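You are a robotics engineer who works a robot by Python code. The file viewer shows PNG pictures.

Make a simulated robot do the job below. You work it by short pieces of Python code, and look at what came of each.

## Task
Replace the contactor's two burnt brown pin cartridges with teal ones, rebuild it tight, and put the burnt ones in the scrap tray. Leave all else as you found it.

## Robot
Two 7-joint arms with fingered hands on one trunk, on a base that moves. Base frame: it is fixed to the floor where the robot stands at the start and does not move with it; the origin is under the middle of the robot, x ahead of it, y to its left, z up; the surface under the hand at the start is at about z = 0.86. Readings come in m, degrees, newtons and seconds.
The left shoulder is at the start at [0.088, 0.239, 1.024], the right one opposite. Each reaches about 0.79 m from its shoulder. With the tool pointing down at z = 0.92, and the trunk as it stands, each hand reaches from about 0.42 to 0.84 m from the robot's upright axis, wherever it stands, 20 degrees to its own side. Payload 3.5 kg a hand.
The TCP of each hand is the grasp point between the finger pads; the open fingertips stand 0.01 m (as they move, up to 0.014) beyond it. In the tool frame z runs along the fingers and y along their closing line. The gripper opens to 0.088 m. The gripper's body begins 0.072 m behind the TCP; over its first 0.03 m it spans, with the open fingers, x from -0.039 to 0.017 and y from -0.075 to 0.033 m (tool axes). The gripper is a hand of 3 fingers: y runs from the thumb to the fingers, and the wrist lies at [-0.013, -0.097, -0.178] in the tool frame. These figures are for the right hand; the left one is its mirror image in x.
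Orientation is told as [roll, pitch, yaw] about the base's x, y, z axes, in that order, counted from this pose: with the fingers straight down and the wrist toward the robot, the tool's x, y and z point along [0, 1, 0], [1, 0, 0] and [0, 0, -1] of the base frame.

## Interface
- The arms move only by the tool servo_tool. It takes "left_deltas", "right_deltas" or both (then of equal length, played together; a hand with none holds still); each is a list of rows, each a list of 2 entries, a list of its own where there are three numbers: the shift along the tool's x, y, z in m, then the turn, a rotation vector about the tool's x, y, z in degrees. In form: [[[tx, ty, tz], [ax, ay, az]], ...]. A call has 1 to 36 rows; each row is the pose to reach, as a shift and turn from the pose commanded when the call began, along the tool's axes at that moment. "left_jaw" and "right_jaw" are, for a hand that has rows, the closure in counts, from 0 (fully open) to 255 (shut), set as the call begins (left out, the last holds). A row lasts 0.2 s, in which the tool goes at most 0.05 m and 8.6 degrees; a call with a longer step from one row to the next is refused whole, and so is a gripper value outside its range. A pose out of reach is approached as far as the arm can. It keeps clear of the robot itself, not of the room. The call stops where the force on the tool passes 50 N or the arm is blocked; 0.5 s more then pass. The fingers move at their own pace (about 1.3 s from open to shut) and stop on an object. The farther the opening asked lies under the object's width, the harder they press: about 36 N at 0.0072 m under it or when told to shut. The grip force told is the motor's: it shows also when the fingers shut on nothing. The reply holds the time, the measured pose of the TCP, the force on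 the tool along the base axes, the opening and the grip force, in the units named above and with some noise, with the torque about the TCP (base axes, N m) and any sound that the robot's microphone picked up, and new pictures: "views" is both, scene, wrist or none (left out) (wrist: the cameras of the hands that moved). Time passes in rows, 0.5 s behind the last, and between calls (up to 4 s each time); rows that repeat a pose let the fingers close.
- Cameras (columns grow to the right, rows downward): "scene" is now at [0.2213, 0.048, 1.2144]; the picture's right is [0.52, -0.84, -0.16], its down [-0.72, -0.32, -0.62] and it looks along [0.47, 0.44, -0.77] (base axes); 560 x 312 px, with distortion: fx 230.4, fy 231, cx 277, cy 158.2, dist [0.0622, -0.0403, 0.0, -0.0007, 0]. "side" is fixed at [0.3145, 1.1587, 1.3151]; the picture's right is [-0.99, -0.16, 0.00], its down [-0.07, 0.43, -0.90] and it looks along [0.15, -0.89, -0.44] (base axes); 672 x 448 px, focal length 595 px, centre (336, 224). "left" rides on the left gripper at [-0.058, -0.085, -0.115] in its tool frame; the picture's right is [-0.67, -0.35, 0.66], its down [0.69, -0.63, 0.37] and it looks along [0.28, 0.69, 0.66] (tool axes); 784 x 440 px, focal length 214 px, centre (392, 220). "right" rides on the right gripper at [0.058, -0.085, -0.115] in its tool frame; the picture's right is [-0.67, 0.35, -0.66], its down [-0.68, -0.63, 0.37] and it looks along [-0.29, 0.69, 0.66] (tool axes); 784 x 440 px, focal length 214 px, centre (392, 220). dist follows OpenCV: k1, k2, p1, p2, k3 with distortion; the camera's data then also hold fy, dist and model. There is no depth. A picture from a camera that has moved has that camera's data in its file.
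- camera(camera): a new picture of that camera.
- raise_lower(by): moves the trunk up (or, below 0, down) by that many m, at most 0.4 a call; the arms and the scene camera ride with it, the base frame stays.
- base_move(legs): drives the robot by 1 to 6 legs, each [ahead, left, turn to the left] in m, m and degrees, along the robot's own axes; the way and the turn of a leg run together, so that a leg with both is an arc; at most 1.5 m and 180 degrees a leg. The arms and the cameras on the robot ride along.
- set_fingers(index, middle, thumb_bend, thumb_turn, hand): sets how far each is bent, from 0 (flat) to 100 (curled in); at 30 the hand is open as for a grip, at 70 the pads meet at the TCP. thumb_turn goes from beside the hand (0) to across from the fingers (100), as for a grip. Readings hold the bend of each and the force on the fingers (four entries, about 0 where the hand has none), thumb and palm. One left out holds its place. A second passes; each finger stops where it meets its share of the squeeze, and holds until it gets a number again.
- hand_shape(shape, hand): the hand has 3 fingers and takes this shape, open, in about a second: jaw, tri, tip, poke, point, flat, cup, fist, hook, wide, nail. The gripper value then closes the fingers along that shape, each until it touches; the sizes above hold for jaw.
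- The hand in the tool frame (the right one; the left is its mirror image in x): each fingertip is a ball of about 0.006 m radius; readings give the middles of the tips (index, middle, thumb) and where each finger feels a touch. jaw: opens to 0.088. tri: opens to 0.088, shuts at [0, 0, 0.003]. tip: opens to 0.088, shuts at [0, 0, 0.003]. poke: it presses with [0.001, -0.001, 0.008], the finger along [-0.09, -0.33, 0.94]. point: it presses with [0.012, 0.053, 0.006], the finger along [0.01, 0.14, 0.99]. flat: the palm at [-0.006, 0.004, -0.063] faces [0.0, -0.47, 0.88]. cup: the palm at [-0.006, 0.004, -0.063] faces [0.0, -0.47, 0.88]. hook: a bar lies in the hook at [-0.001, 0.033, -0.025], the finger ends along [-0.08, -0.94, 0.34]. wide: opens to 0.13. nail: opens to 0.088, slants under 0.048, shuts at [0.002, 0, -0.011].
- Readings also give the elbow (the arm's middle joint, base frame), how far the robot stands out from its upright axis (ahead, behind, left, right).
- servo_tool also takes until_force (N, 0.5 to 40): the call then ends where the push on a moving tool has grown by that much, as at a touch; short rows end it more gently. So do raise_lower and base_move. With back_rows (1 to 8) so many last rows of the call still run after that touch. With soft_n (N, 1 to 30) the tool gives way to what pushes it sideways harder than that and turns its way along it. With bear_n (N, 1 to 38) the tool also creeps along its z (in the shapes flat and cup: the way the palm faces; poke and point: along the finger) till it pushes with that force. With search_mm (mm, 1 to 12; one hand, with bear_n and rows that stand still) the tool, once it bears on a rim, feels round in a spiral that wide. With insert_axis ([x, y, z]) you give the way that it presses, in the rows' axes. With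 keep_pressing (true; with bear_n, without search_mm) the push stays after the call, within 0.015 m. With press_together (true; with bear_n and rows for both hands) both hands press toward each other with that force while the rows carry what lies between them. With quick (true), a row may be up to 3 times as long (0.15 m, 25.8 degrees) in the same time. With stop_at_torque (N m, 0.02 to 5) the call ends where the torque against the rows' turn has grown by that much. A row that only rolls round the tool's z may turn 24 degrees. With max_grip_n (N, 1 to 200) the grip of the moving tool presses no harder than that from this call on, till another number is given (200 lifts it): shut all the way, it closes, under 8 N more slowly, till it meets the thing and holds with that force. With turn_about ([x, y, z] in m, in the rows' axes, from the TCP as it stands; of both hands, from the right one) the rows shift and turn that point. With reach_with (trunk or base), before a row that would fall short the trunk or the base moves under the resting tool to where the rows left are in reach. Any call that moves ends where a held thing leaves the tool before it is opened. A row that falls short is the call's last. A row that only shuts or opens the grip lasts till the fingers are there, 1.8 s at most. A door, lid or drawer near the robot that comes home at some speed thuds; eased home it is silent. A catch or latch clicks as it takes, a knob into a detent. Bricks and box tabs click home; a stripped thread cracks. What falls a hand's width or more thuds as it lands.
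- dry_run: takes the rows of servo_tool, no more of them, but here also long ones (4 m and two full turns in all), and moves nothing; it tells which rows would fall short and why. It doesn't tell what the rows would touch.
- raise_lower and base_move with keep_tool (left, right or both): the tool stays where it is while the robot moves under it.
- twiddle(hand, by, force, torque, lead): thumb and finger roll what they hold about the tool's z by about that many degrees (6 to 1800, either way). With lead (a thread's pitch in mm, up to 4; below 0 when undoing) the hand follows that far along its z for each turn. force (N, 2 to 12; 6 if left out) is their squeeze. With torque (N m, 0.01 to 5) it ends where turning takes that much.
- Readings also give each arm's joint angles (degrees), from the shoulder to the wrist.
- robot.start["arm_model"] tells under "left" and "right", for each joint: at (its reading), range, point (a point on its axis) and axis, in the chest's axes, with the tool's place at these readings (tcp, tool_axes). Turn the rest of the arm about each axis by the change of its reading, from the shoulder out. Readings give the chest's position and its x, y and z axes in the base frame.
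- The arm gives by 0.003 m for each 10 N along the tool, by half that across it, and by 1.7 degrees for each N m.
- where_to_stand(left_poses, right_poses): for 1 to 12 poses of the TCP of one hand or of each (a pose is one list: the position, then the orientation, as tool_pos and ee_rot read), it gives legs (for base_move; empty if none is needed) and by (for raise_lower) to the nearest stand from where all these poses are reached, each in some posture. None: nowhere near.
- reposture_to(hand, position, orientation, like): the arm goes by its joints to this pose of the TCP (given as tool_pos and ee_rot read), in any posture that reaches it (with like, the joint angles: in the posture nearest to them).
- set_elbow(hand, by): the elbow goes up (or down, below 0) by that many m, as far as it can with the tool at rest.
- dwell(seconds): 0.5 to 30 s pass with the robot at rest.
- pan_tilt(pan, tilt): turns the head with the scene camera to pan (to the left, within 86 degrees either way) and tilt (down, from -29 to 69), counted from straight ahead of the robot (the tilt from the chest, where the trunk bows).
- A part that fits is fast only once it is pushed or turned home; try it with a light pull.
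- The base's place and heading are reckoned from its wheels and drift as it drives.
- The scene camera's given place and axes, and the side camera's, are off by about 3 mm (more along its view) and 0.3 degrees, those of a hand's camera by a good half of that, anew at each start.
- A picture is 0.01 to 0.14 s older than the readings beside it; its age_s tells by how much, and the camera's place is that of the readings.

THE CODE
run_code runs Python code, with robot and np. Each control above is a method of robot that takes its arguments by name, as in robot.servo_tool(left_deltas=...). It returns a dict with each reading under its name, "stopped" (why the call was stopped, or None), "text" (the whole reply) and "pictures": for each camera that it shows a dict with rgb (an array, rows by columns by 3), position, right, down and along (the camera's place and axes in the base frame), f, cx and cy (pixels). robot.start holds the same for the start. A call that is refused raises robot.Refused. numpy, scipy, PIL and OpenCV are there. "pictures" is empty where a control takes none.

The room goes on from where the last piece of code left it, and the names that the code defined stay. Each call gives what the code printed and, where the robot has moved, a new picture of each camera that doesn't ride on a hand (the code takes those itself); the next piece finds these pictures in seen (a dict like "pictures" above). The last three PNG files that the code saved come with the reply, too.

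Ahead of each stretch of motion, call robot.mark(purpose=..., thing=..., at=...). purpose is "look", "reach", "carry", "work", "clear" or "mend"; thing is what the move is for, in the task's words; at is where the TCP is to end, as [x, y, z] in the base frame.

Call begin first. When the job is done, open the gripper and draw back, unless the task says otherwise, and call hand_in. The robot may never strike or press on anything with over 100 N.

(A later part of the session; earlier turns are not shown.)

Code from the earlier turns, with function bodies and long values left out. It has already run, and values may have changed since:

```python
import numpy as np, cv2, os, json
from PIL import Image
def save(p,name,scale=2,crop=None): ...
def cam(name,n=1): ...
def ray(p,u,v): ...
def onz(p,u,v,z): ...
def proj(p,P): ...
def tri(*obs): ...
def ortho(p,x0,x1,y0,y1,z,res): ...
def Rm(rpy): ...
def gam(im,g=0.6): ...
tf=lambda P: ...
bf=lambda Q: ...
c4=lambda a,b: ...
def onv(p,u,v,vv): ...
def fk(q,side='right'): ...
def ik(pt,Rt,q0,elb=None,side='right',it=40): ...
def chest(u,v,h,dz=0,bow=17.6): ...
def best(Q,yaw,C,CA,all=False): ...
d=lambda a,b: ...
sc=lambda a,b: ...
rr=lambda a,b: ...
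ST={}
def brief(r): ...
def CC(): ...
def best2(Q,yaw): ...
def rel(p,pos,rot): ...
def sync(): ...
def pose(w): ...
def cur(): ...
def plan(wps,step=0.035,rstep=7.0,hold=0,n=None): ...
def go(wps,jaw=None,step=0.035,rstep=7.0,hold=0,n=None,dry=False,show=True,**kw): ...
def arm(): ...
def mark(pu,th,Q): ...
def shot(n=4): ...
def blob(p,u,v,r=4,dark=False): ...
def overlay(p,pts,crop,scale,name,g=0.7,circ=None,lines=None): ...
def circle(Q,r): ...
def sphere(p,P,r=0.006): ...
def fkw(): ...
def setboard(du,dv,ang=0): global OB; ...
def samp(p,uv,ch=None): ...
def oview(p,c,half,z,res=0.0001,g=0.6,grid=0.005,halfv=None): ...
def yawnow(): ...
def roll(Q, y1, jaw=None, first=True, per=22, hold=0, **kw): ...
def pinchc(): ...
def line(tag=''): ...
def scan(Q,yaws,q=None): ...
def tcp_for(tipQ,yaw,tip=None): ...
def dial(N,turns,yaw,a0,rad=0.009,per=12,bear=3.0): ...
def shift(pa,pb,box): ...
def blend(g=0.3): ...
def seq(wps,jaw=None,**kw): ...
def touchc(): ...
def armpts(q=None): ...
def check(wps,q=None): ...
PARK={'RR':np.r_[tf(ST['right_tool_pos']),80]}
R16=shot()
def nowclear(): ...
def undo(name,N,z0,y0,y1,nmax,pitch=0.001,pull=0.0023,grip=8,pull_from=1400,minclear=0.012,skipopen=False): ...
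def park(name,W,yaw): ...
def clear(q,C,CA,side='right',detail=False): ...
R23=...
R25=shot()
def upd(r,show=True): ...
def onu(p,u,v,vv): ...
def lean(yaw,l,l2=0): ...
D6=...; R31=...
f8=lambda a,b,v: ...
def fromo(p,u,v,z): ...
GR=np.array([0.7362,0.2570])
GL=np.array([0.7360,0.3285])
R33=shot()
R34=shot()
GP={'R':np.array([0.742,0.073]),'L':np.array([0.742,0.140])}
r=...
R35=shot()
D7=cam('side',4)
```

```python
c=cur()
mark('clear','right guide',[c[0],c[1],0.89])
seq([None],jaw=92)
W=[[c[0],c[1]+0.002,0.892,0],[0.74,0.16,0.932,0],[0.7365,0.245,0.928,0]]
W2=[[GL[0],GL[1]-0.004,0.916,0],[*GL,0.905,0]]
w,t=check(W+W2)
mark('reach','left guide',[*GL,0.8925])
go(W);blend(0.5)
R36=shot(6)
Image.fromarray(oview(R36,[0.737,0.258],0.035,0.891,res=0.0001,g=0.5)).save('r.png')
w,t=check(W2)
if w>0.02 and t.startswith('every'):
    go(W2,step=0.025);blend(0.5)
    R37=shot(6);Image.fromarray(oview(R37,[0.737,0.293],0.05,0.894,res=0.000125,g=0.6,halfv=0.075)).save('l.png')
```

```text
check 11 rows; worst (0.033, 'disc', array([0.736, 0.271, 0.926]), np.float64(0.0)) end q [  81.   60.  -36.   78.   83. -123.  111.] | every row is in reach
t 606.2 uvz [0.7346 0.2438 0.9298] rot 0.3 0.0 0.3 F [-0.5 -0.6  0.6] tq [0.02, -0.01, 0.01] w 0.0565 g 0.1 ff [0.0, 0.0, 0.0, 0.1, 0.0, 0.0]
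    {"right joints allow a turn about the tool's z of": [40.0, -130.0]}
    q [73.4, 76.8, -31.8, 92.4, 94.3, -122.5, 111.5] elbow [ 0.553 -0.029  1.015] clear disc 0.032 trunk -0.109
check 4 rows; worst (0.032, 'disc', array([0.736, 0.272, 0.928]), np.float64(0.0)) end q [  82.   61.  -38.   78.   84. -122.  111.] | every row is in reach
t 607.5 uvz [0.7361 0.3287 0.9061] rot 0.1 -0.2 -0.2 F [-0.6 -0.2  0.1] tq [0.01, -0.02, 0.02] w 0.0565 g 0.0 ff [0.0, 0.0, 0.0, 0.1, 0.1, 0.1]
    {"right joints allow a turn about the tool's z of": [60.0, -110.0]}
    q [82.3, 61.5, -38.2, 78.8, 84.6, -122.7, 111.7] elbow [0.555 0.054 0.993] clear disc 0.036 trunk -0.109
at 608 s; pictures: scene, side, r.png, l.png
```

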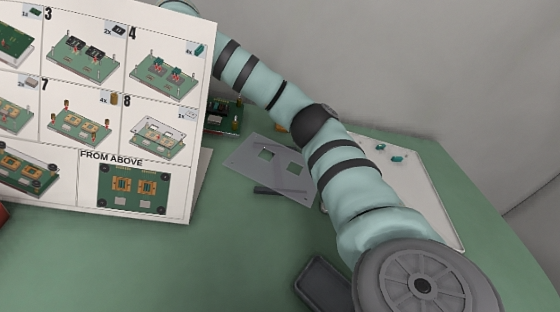

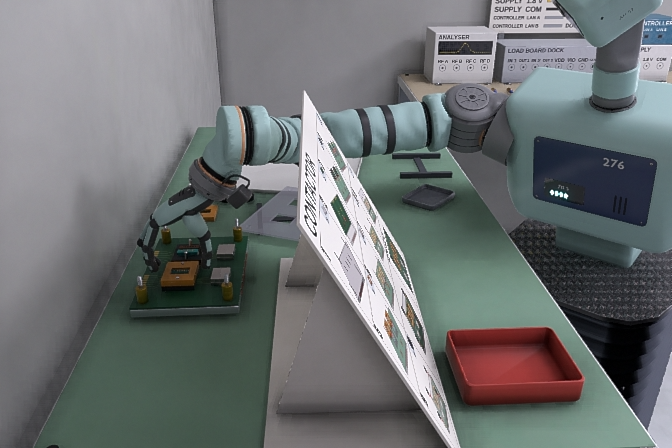

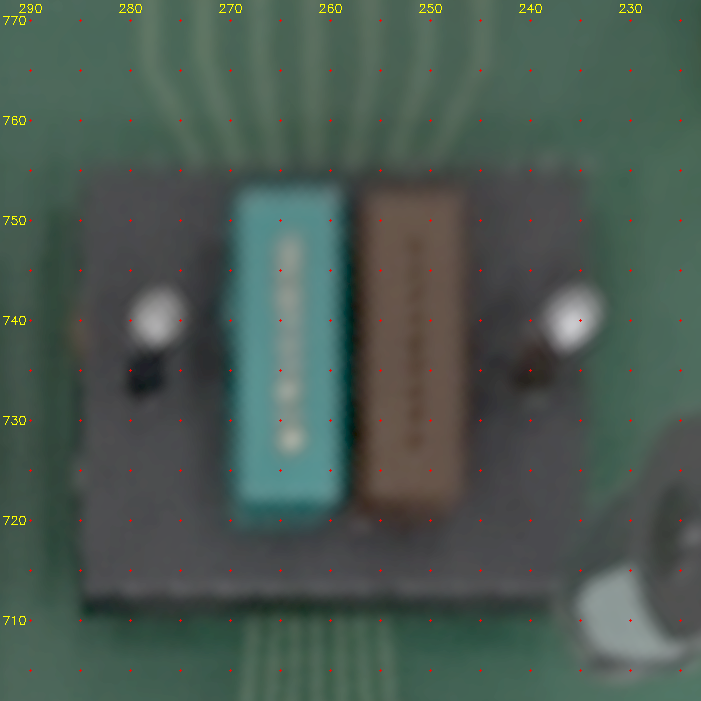

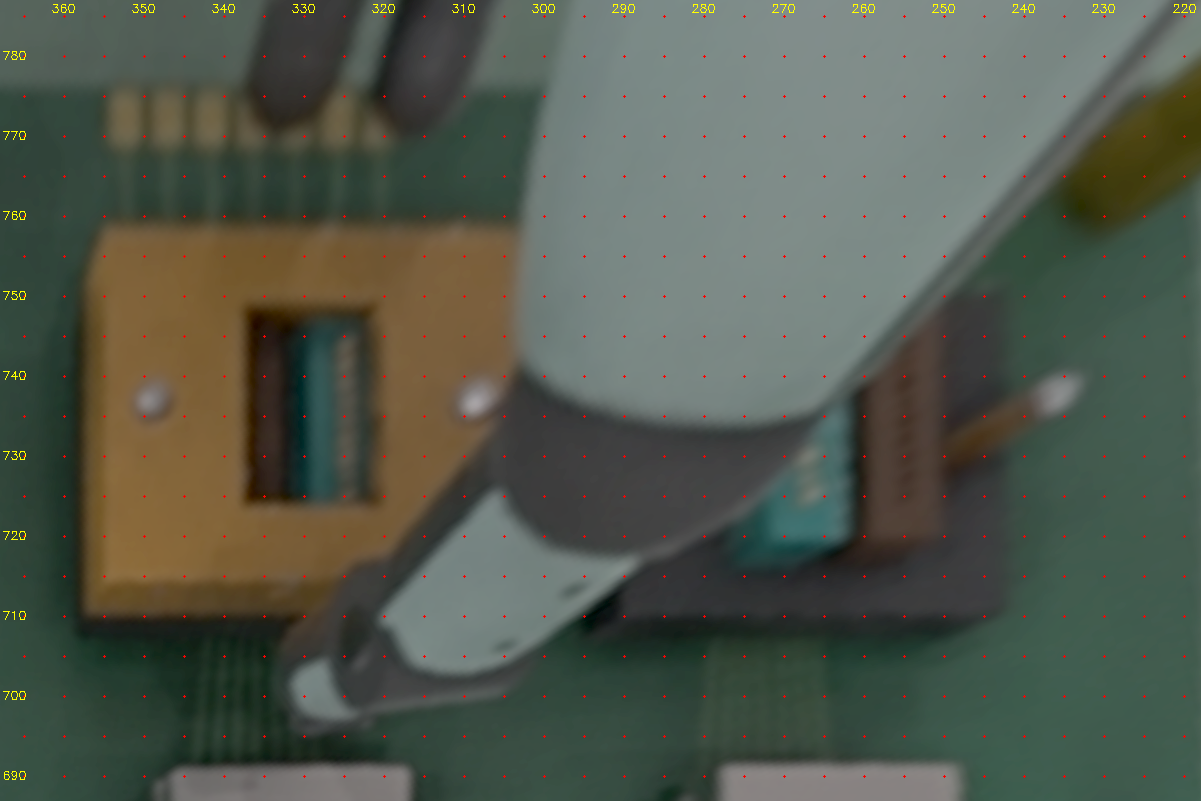

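```python
GL=np.array([0.7368,0.3288])
go([*GL,0.8925,0],step=0.008,show=False);blend();line()
seq([None]*4,jaw=255,max_grip_n=20);line();print(ST.get('right_touch'),ST['right_finger forces'])
R38=shot()
mark('work','left guide',[*GL,0.913])
r=go([*GL,0.913,0],n=14,until_force=7);print(ST.get('right_touch'))
R39=shot()
if not r['stopped']:
    W=[[0.737,0.318,0.926,0],[0.738,0.215,0.930,0],[0.742,0.15,0.91,0],[*GP['L'],0.877,0]]
    w,t=check(W)
    mark('carry','left guide',[*GP['L'],0.871])
    if w>0.02 and t.startswith('every'):
        go(W,step=0.03);blend(0.5)
        r=go([*GP['L'],0.866,0],n=8,until_force=2.5);print(ST.get('right_touch'))
        PARK['GL']=np.r_[tf(ST['right_tool_pos']),0]
R40=shot(6);save(gam(R40['rgb']),'l.png',2)
D7=cam('side',8);save(gam(D7['rgb'],0.7),'a.png',14,(150,225,220,300))
```

```text
t 608.5 [0.735  0.3284 0.8918] [0.1, -0.3] -0.2 F [ 0.4  0.2 -0.1] tz 0.01 w 0.0565 g 0.1 pc [0.7346 0.331  0.8888]
 t 610.2 [0.7353 0.3285 0.8922] [0.2, -0.3] -0.2 F [ 1.3 -0.3  0.2] tz 0.03 w 0.0374 g 20.3 pc [0.7358 0.3306 0.8895]
[[0.0053, 0.0229, 0.003], [-0.0092, 0.0233, 0.0033], [-0.0001, -0.0207, 0.0019]] [12.4, 7.0, 0.1, 0.0, 17.4, 0.0]
t 613.3 uvz [0.7365 0.3298 0.9136] rot 0.0 0.0 0.4 F [-0.   0.7 -0.9] tq [0.01, -0.01, 0.02] w 0.0365 g 20.2 ff [12.1, 6.8, 0.1, 0.0, 18.8, 0.0]
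    {"right joints allow a turn about the tool's z of": [60.0, -110.0]}
    q [83.1, 61.4, -38.0, 78.3, 85.0, -123.1, 110.9] elbow [0.557 0.051 1.   ] clear disc 0.034 trunk -0.109
[[0.0062, 0.0233, 0.0027], [-0.0092, 0.0237, 0.0026], [-0.0001, -0.0213, 0.0014]]
check 8 rows; worst (0.033, 'disc', array([0.737, 0.316, 0.926]), np.float64(0.0)) end q [ 45.  95. -21. 102.  90. -96. 102.] | every row is in reach
t 615.7 uvz [0.7439 0.1421 0.8763] rot 0.0 0.0 0.4 F [ 0.2  0.6 -0.3] tq [0.02, 0.0, -0.01] w 0.036 g 20.6 ff [12.2, 6.7, 0.0, 0.0, 18.8, 0.0]
    {"right joints allow a turn about the tool's z of": [50.0, -130.0]}
    q [45.4, 96.5, -22.7, 102.6, 90.3, -94.7, 101.6] elbow [ 0.52  -0.13   1.048] clear palm 0.071 trunk -0.109
STOPPED: stopped in row 7 (right hand): the force on the tool changed by as much as was asked; the commanded pose now lies on the row's line, as far along as the tool got
t 617.7 uvz [0.7411 0.1412 0.8705] rot 0.0 0.0 0.4 F [0.2 0.5 0.8] tq [0.01, 0.0, 0.02] w 0.0349 g 20.1 ff [12.4, 7.4, 0.1, 0.0, 19.3, 0.0]
    {"right joints allow a turn about the tool's z of": [50.0, -130.0], 'stopped in row 7 (right hand)': "the force on the tool changed by as much as was asked; the commanded pose now lies on the row's line, as far along as the tool got"}
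    q [44.2, 96.7, -22.7, 103.0, 89.5, -93.4, 101.7] elbow [ 0.519 -0.135  1.045] clear palm 0.072 trunk -0.109
[[0.0054, 0.0225, 0.0037], [-0.0098, 0.0231, 0.0038], [-0.0001, -0.0218, 0.0011]]
at 618 s; pictures: scene, side, l.png, a.png
```

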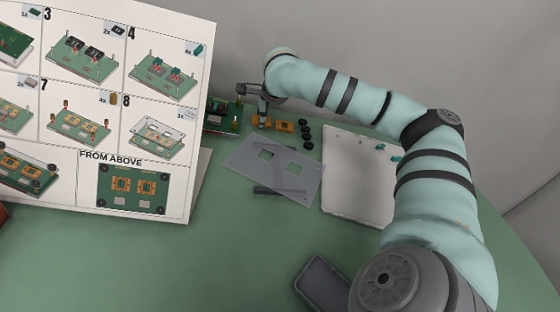

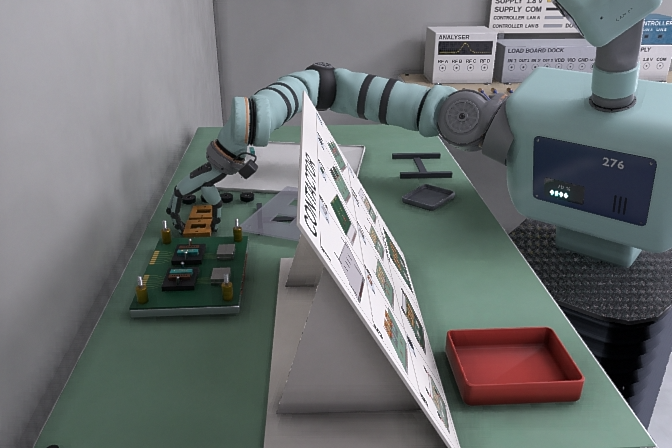

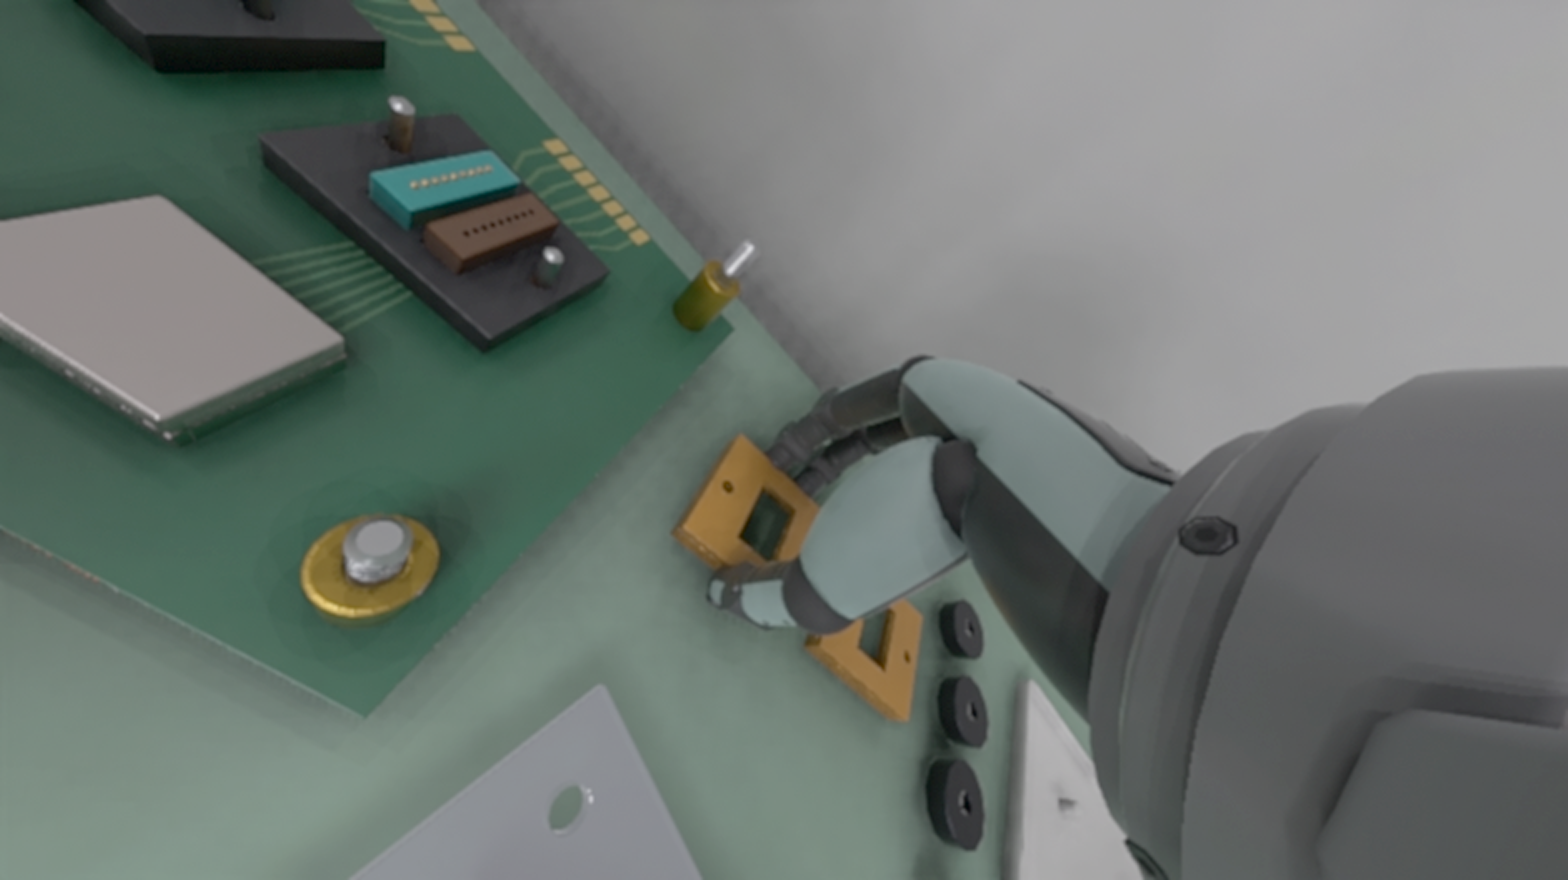

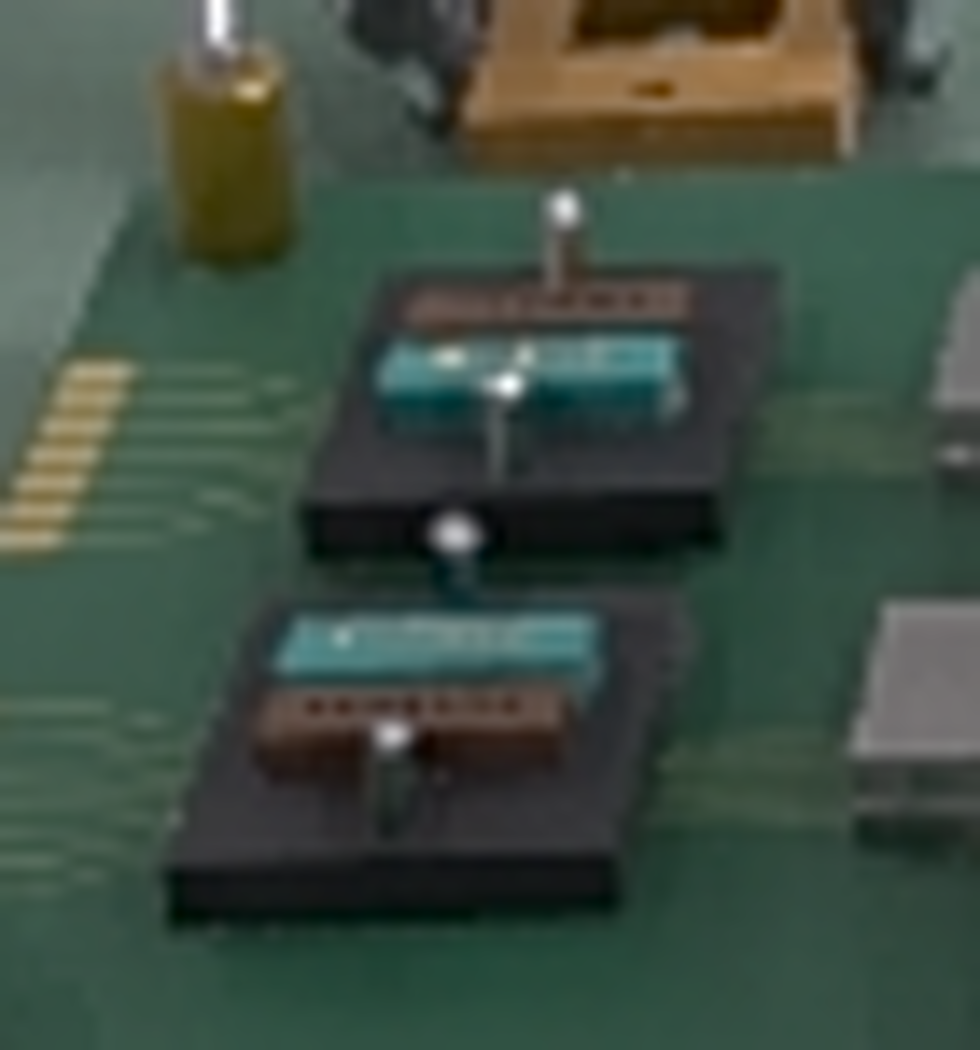

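```python
c=cur()
mark('clear','left guide',[c[0],c[1],0.92])
seq([None],jaw=92)
go([[c[0],c[1],0.893,0],[0.739,0.17,0.93,0]],show=False)
BR=np.array([0.7365,0.2506])
mark('reach','right burnt cartridge',[*BR,0.89])
upd(robot.hand_shape(shape='nail',hand='right'),False);print(ST['right_fingertips'],ST['right_gripper_width'])
W=[[0.737,0.235,0.927,0],[*BR,0.908,0]]
w,t=check(W)
go(W,jaw=138,hold=2);blend(0.5);print(ST['right_fingertips'],ST['right_bend'])
R41=shot(6);save(gam(R41['rgb']),'l.png',7,(315,195,455,335))
Image.fromarray(oview(R41,[0.737,0.258],0.035,0.8895,res=0.0001,g=0.5)).save('r.png')
D7=cam('side',8)
Rt=Rm(R41['tr']);tips=[R41['tp']+Rt@t for t in R41['tips']]
overlay(D7,[R41['tp']],(145,190,225,275),12,'a.png',lines=[sphere(D7,t) for t in tips]);
```

```text
[[-0.0002, 0.0481, 0.002], [-0.0068, -0.0034, -0.0354], [0.0006, -0.0506, 0.0009]] 0.0799
check 4 rows; worst (0.037, 'disc', array([0.737, 0.239, 0.925]), np.float64(0.0)) end q [  72.   75.  -33.   91.   90. -120.  111.] | every row is in reach
t 622.8 uvz [0.739  0.2498 0.9086] rot -0.1 -0.1 -0.2 F [-0.1 -0.1  0.5] tq [-0.01, 0.0, 0.0] w 0.0414 g 0.1 ff [0.0, 0.0, 0.0, 0.1, 0.0, 0.1]
    {"right joints allow a turn about the tool's z of": [40.0, -130.0]}
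    q [72.3, 75.2, -33.2, 91.5, 90.9, -119.9, 111.2] elbow [ 0.555 -0.027  1.004] clear disc 0.039 trunk -0.109
[[0.0008, 0.027, -0.0103], [-0.0064, -0.0027, -0.039], [0.0, -0.0256, -0.0106]] [59.0, 93.0, 38.0, 100.0]
at 623 s; pictures: scene, side, l.png, r.png, a.png
```

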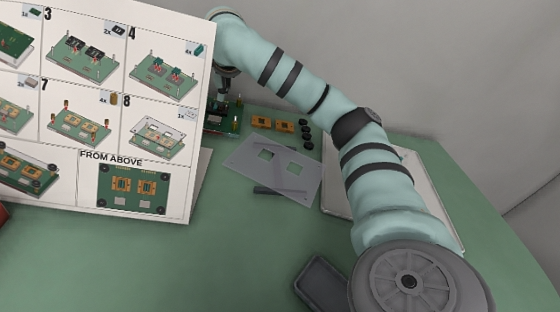

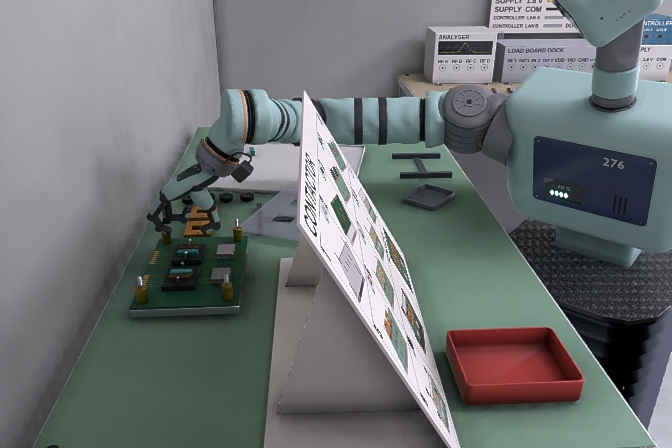

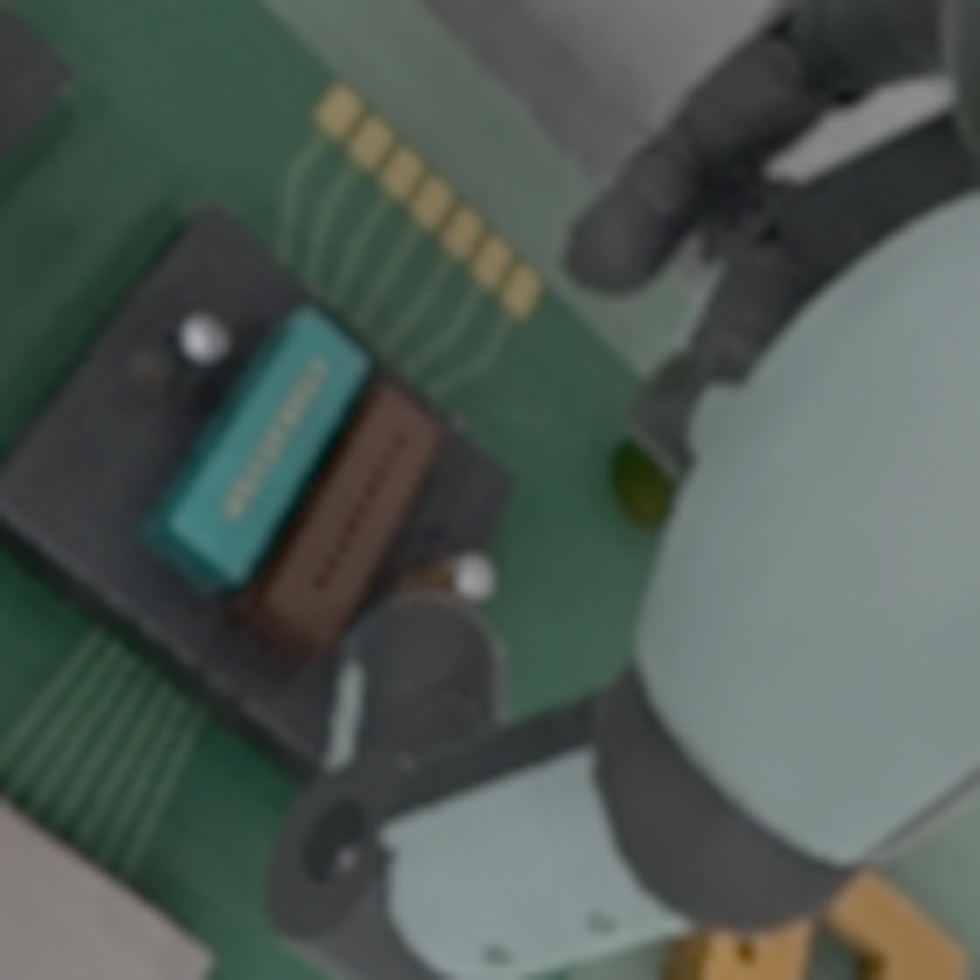

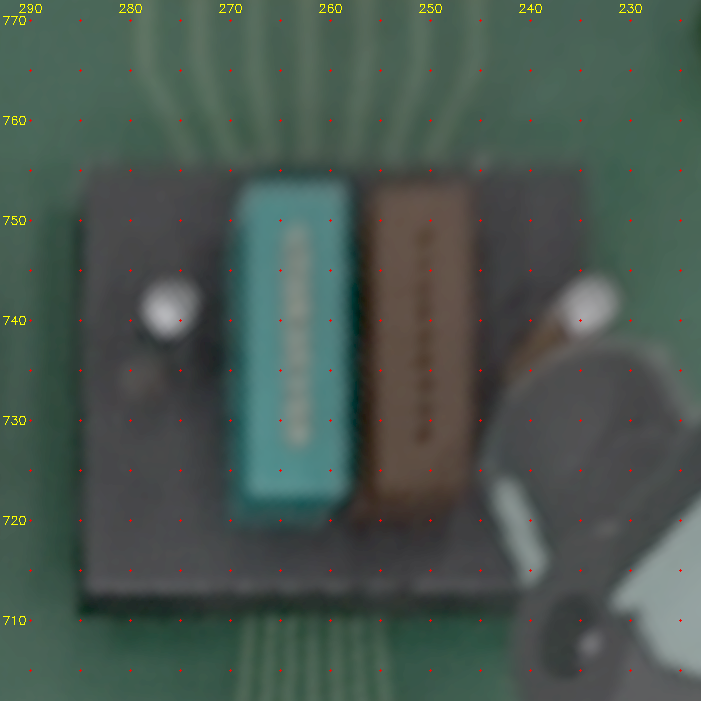

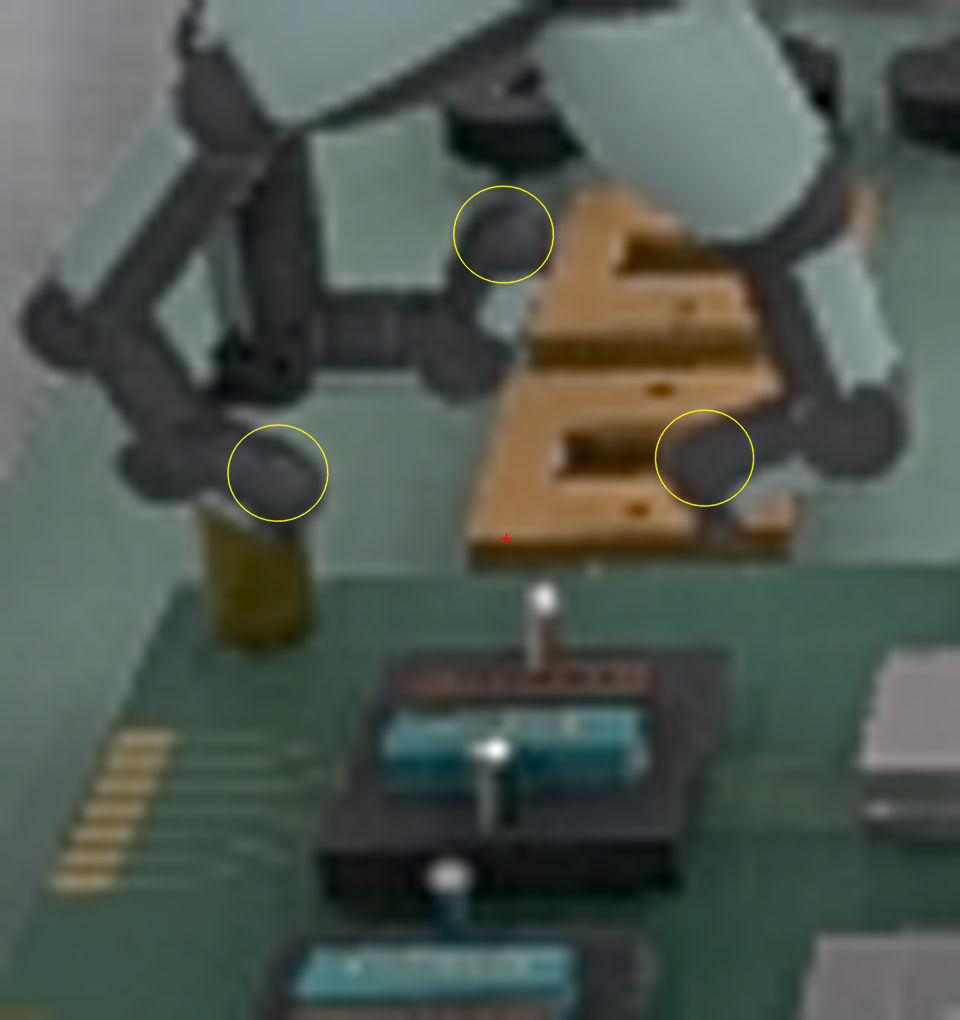

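```python
upd(robot.hand_shape(shape='tip',hand='right'),False)
BR=np.array([0.7375,0.2506])
go([*BR,0.906,0],jaw=149,n=1,hold=3,show=False);blend();line();print(ST['right_fingertips'])
r=go([*BR,0.888,0],n=14,until_force=2.5);print(ST.get('right_touch'),ST['right_fingertips'])
R42=shot(6);save(gam(R42['rgb']),'l.png',8,(325,205,445,325))
D7=cam('side',8)
Rt=Rm(R42['tr']);tips=[R42['tp']+Rt@t for t in R42['tips']]
overlay(D7,[R42['tp']],(155,210,220,275),14,'a.png');
```

```text
t 625.0 [0.739  0.2505 0.9059] [-0.1, -0.1] -0.2 F [-0.4 -0.3 -0.5] tz -0.02 w 0.0373 g 0.0 pc [0.7364 0.2504 0.9027]
[[-0.0001, 0.0225, 0.0032], [-0.0064, -0.0027, -0.039], [0.0, -0.0277, 0.0032]]
STOPPED: stopped in row 12 (right hand): the force on the tool changed by as much as was asked; the commanded pose now lies on the row's line, as far along as the tool got
t 627.9 uvz [0.7361 0.2497 0.8931] rot -0.1 -0.2 -0.2 F [-0.6  0.1  1.6] tq [0.02, -0.04, -0.02] w 0.0366 g 0.1 ff [1.4, 0.0, 0.0, 0.1, 0.0, 0.0]
    {"right joints allow a turn about the tool's z of": [40.0, -130.0], 'stopped in row 12 (right hand)': "the force on the tool changed by as much as was asked; the commanded pose now lies on the row's line, as far along as the tool got"}
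    q [70.2, 75.1, -33.4, 92.6, 89.0, -117.9, 111.5] elbow [ 0.555 -0.03   0.996] clear disc 0.044 trunk -0.109
[[-0.0006, 0.0234, 0.008], None, None] [[0.0, 0.0239, 0.0028], [-0.0064, -0.0027, -0.039], [0.0005, -0.025, 0.0027]]
at 628 s; pictures: scene, side, l.png, a.png
```

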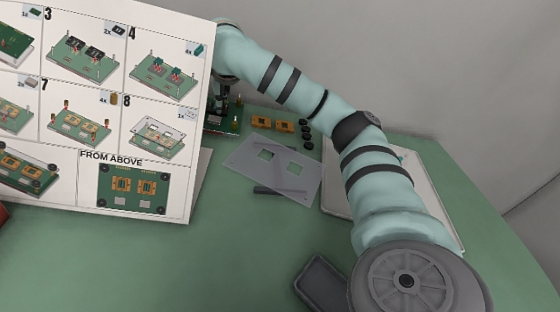

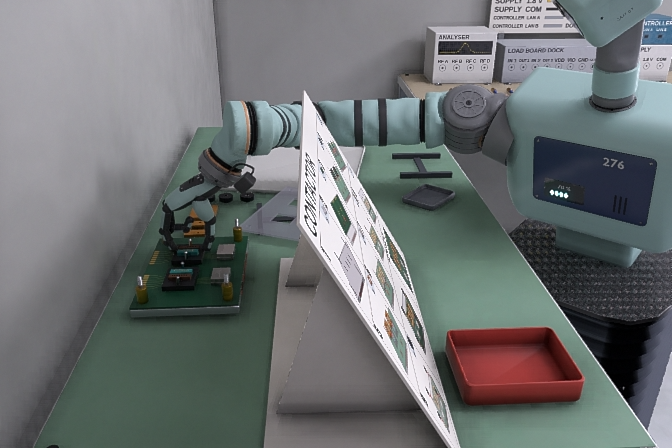

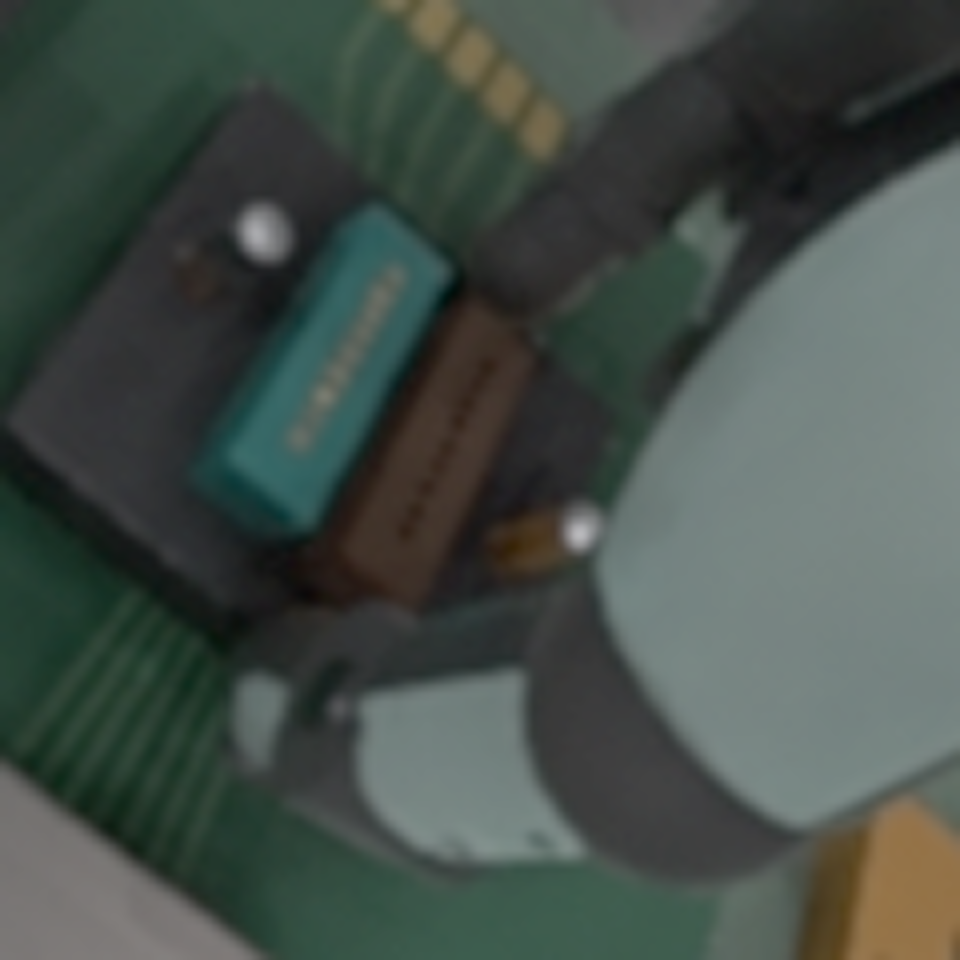

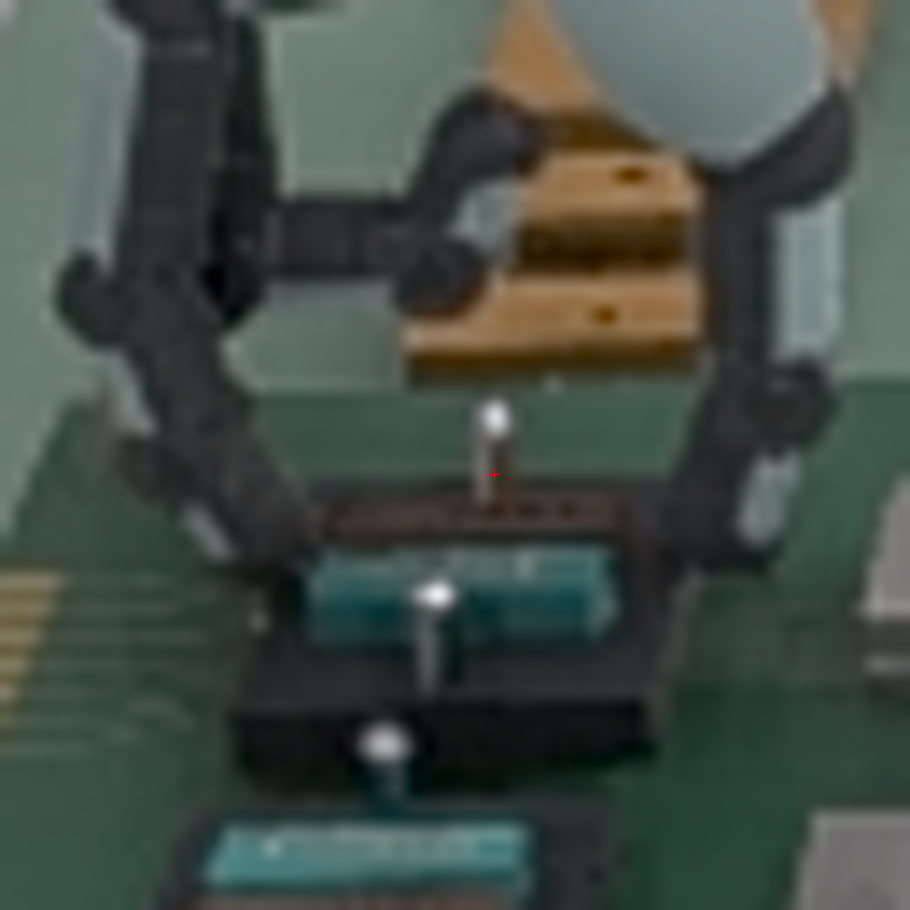

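```python
mark('work','right burnt cartridge',[*BR,0.91])
r=upd(robot.servo_tool(right_deltas=[[[0,0,0],[0,0,0]]]*5,right_jaw=255,max_grip_n=8,bear_n=2));sync();print(ST.get('right_touch'),ST['right_fingertips'])
R43=shot(6)
c=cur()
r=go([c[0],c[1],c[2]+0.012,0],n=10,until_force=8);print(ST.get('right_touch'))
R44=shot(6)
Image.fromarray(np.hstack([overlay(p,[],(325,205,445,325),7,None) for p in (R43,R44)])).save('l.png')
D7=cam('side',8);overlay(D7,[],(155,210,220,275),14,'a.png');
```

```text
t 629.4 uvz [0.7373 0.2508 0.8942] rot -0.1 -0.2 -0.2 F [ 1.  -0.2  2.1] tq [0.0, -0.02, 0.0] w 0.0257 g 8.3 ff [9.1, 0.0, 0.0, 0.0, 8.1, 0.0]
    {"right joints allow a turn about the tool's z of": [40.0, -130.0]}
[[-0.0036, 0.0219, 0.0089], None, [-0.0043, -0.0198, 0.0089]] [[0.0004, 0.0213, 0.0042], [-0.0073, -0.0033, -0.0438], [0.0001, -0.02, 0.0034]]
t 631.8 uvz [0.738  0.2512 0.9026] rot -0.2 0.3 -0.2 F [ 1.6  1.1 -1.8] tq [0.05, 0.02, -0.01] w 0.0259 g 8.1 ff [8.6, 0.0, 0.0, 0.0, 7.3, 0.0]
    {"right joints allow a turn about the tool's z of": [40.0, -130.0]}
    q [71.9, 75.3, -33.4, 91.8, 91.0, -119.6, 111.5] elbow [ 0.557 -0.028  1.003] clear disc 0.04 trunk -0.109
[[-0.0046, 0.0225, 0.009], None, [-0.0038, -0.0195, 0.009]]
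at 632 s; pictures: scene, side, l.png, a.png
```

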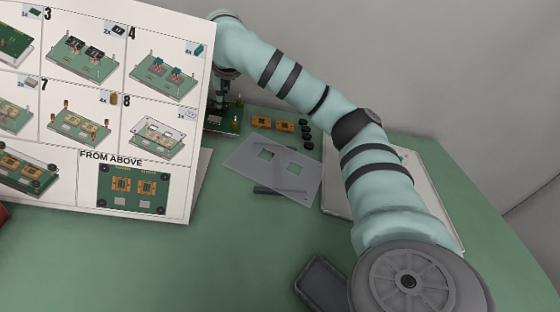

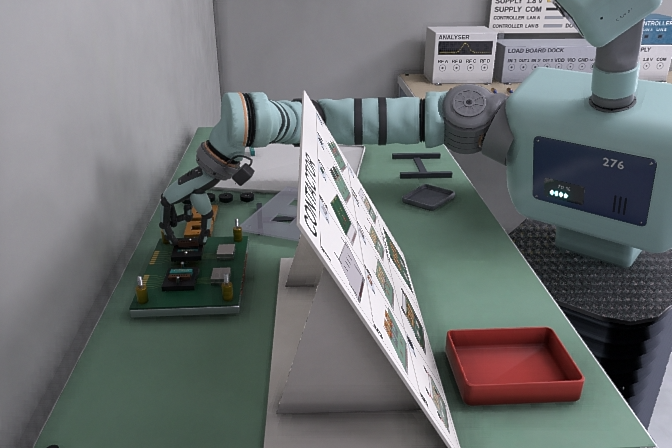

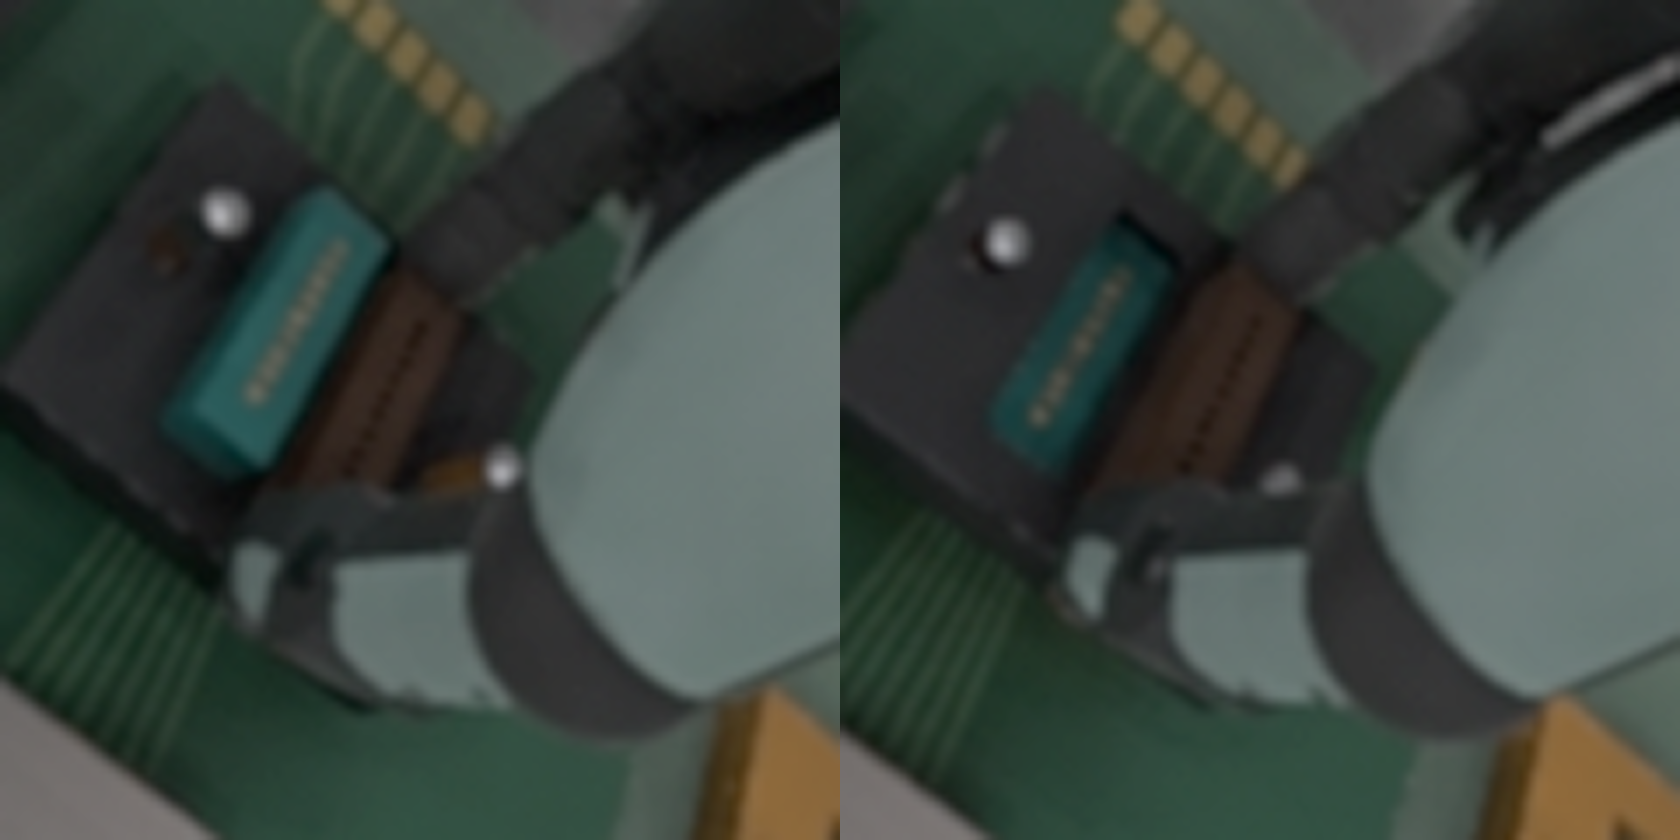

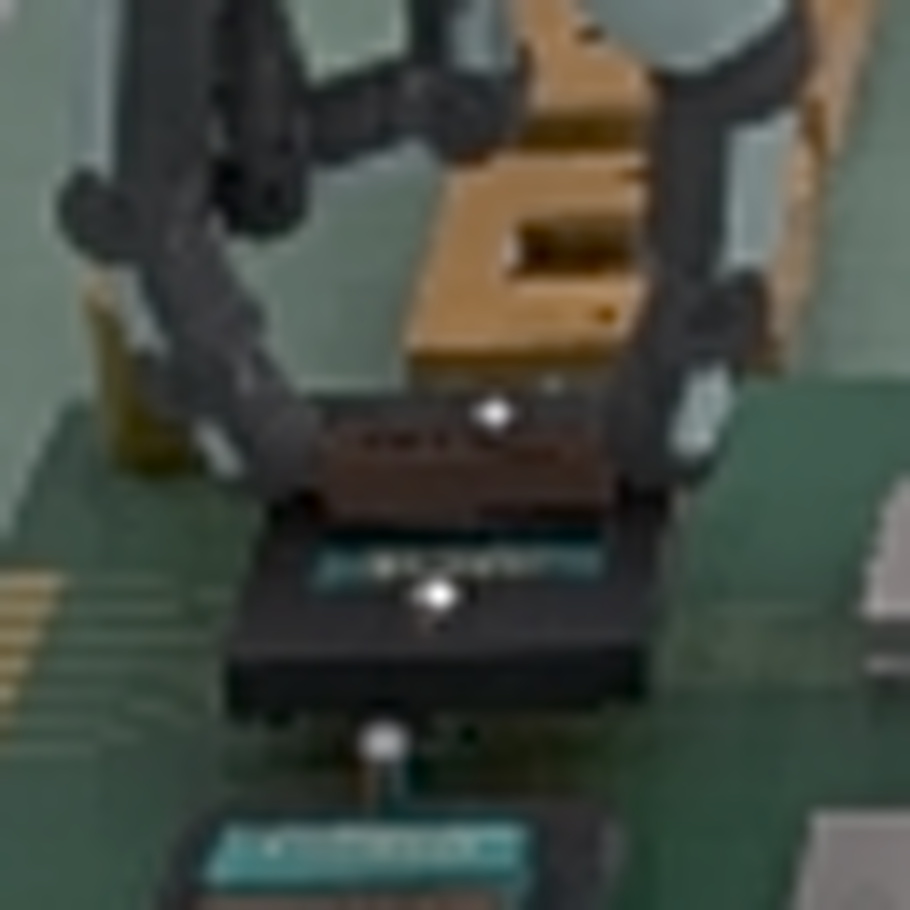

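```python
mark('mend','right socket',[*BR,0.893])
c=cur()
r=go([c[0]-0.0002,c[1],c[2]-0.015,0],n=14,until_force=5);print(ST.get('right_touch'))
R45=shot(6)
Image.fromarray(np.hstack([overlay(p,[],(325,205,445,325),7,None) for p in (R43,R45)])).save('l.png')
D8=cam('side',8);overlay(D8,[],(155,210,220,275),14,'a.png');
```

```text
STOPPED: stopped in row 13 (right hand): the force on the tool changed by as much as was asked; the commanded pose now lies on the row's line, as far along as the tool got
t 635.0 uvz [0.7376 0.2499 0.8934] rot -0.1 -0.1 -0.4 F [ 1.4 -0.1  1.4] tq [0.0, -0.08, 0.04] w 0.0255 g 8.4 ff [10.9, 0.1, 0.0, 0.0, 6.9, 0.0]
    {"right joints allow a turn about the tool's z of": [40.0, -130.0], 'stopped in row 13 (right hand)': "the force on the tool changed by as much as was asked; the commanded pose now lies on the row's line, as far along as the tool got"}
    q [70.6, 75.1, -33.6, 92.3, 89.4, -118.2, 111.6] elbow [ 0.553 -0.027  0.997] clear disc 0.044 trunk -0.109
[[-0.0033, 0.0222, 0.0085], None, [-0.0046, -0.0203, 0.0093]]
at 635 s; pictures: scene, side, l.png, a.png
```

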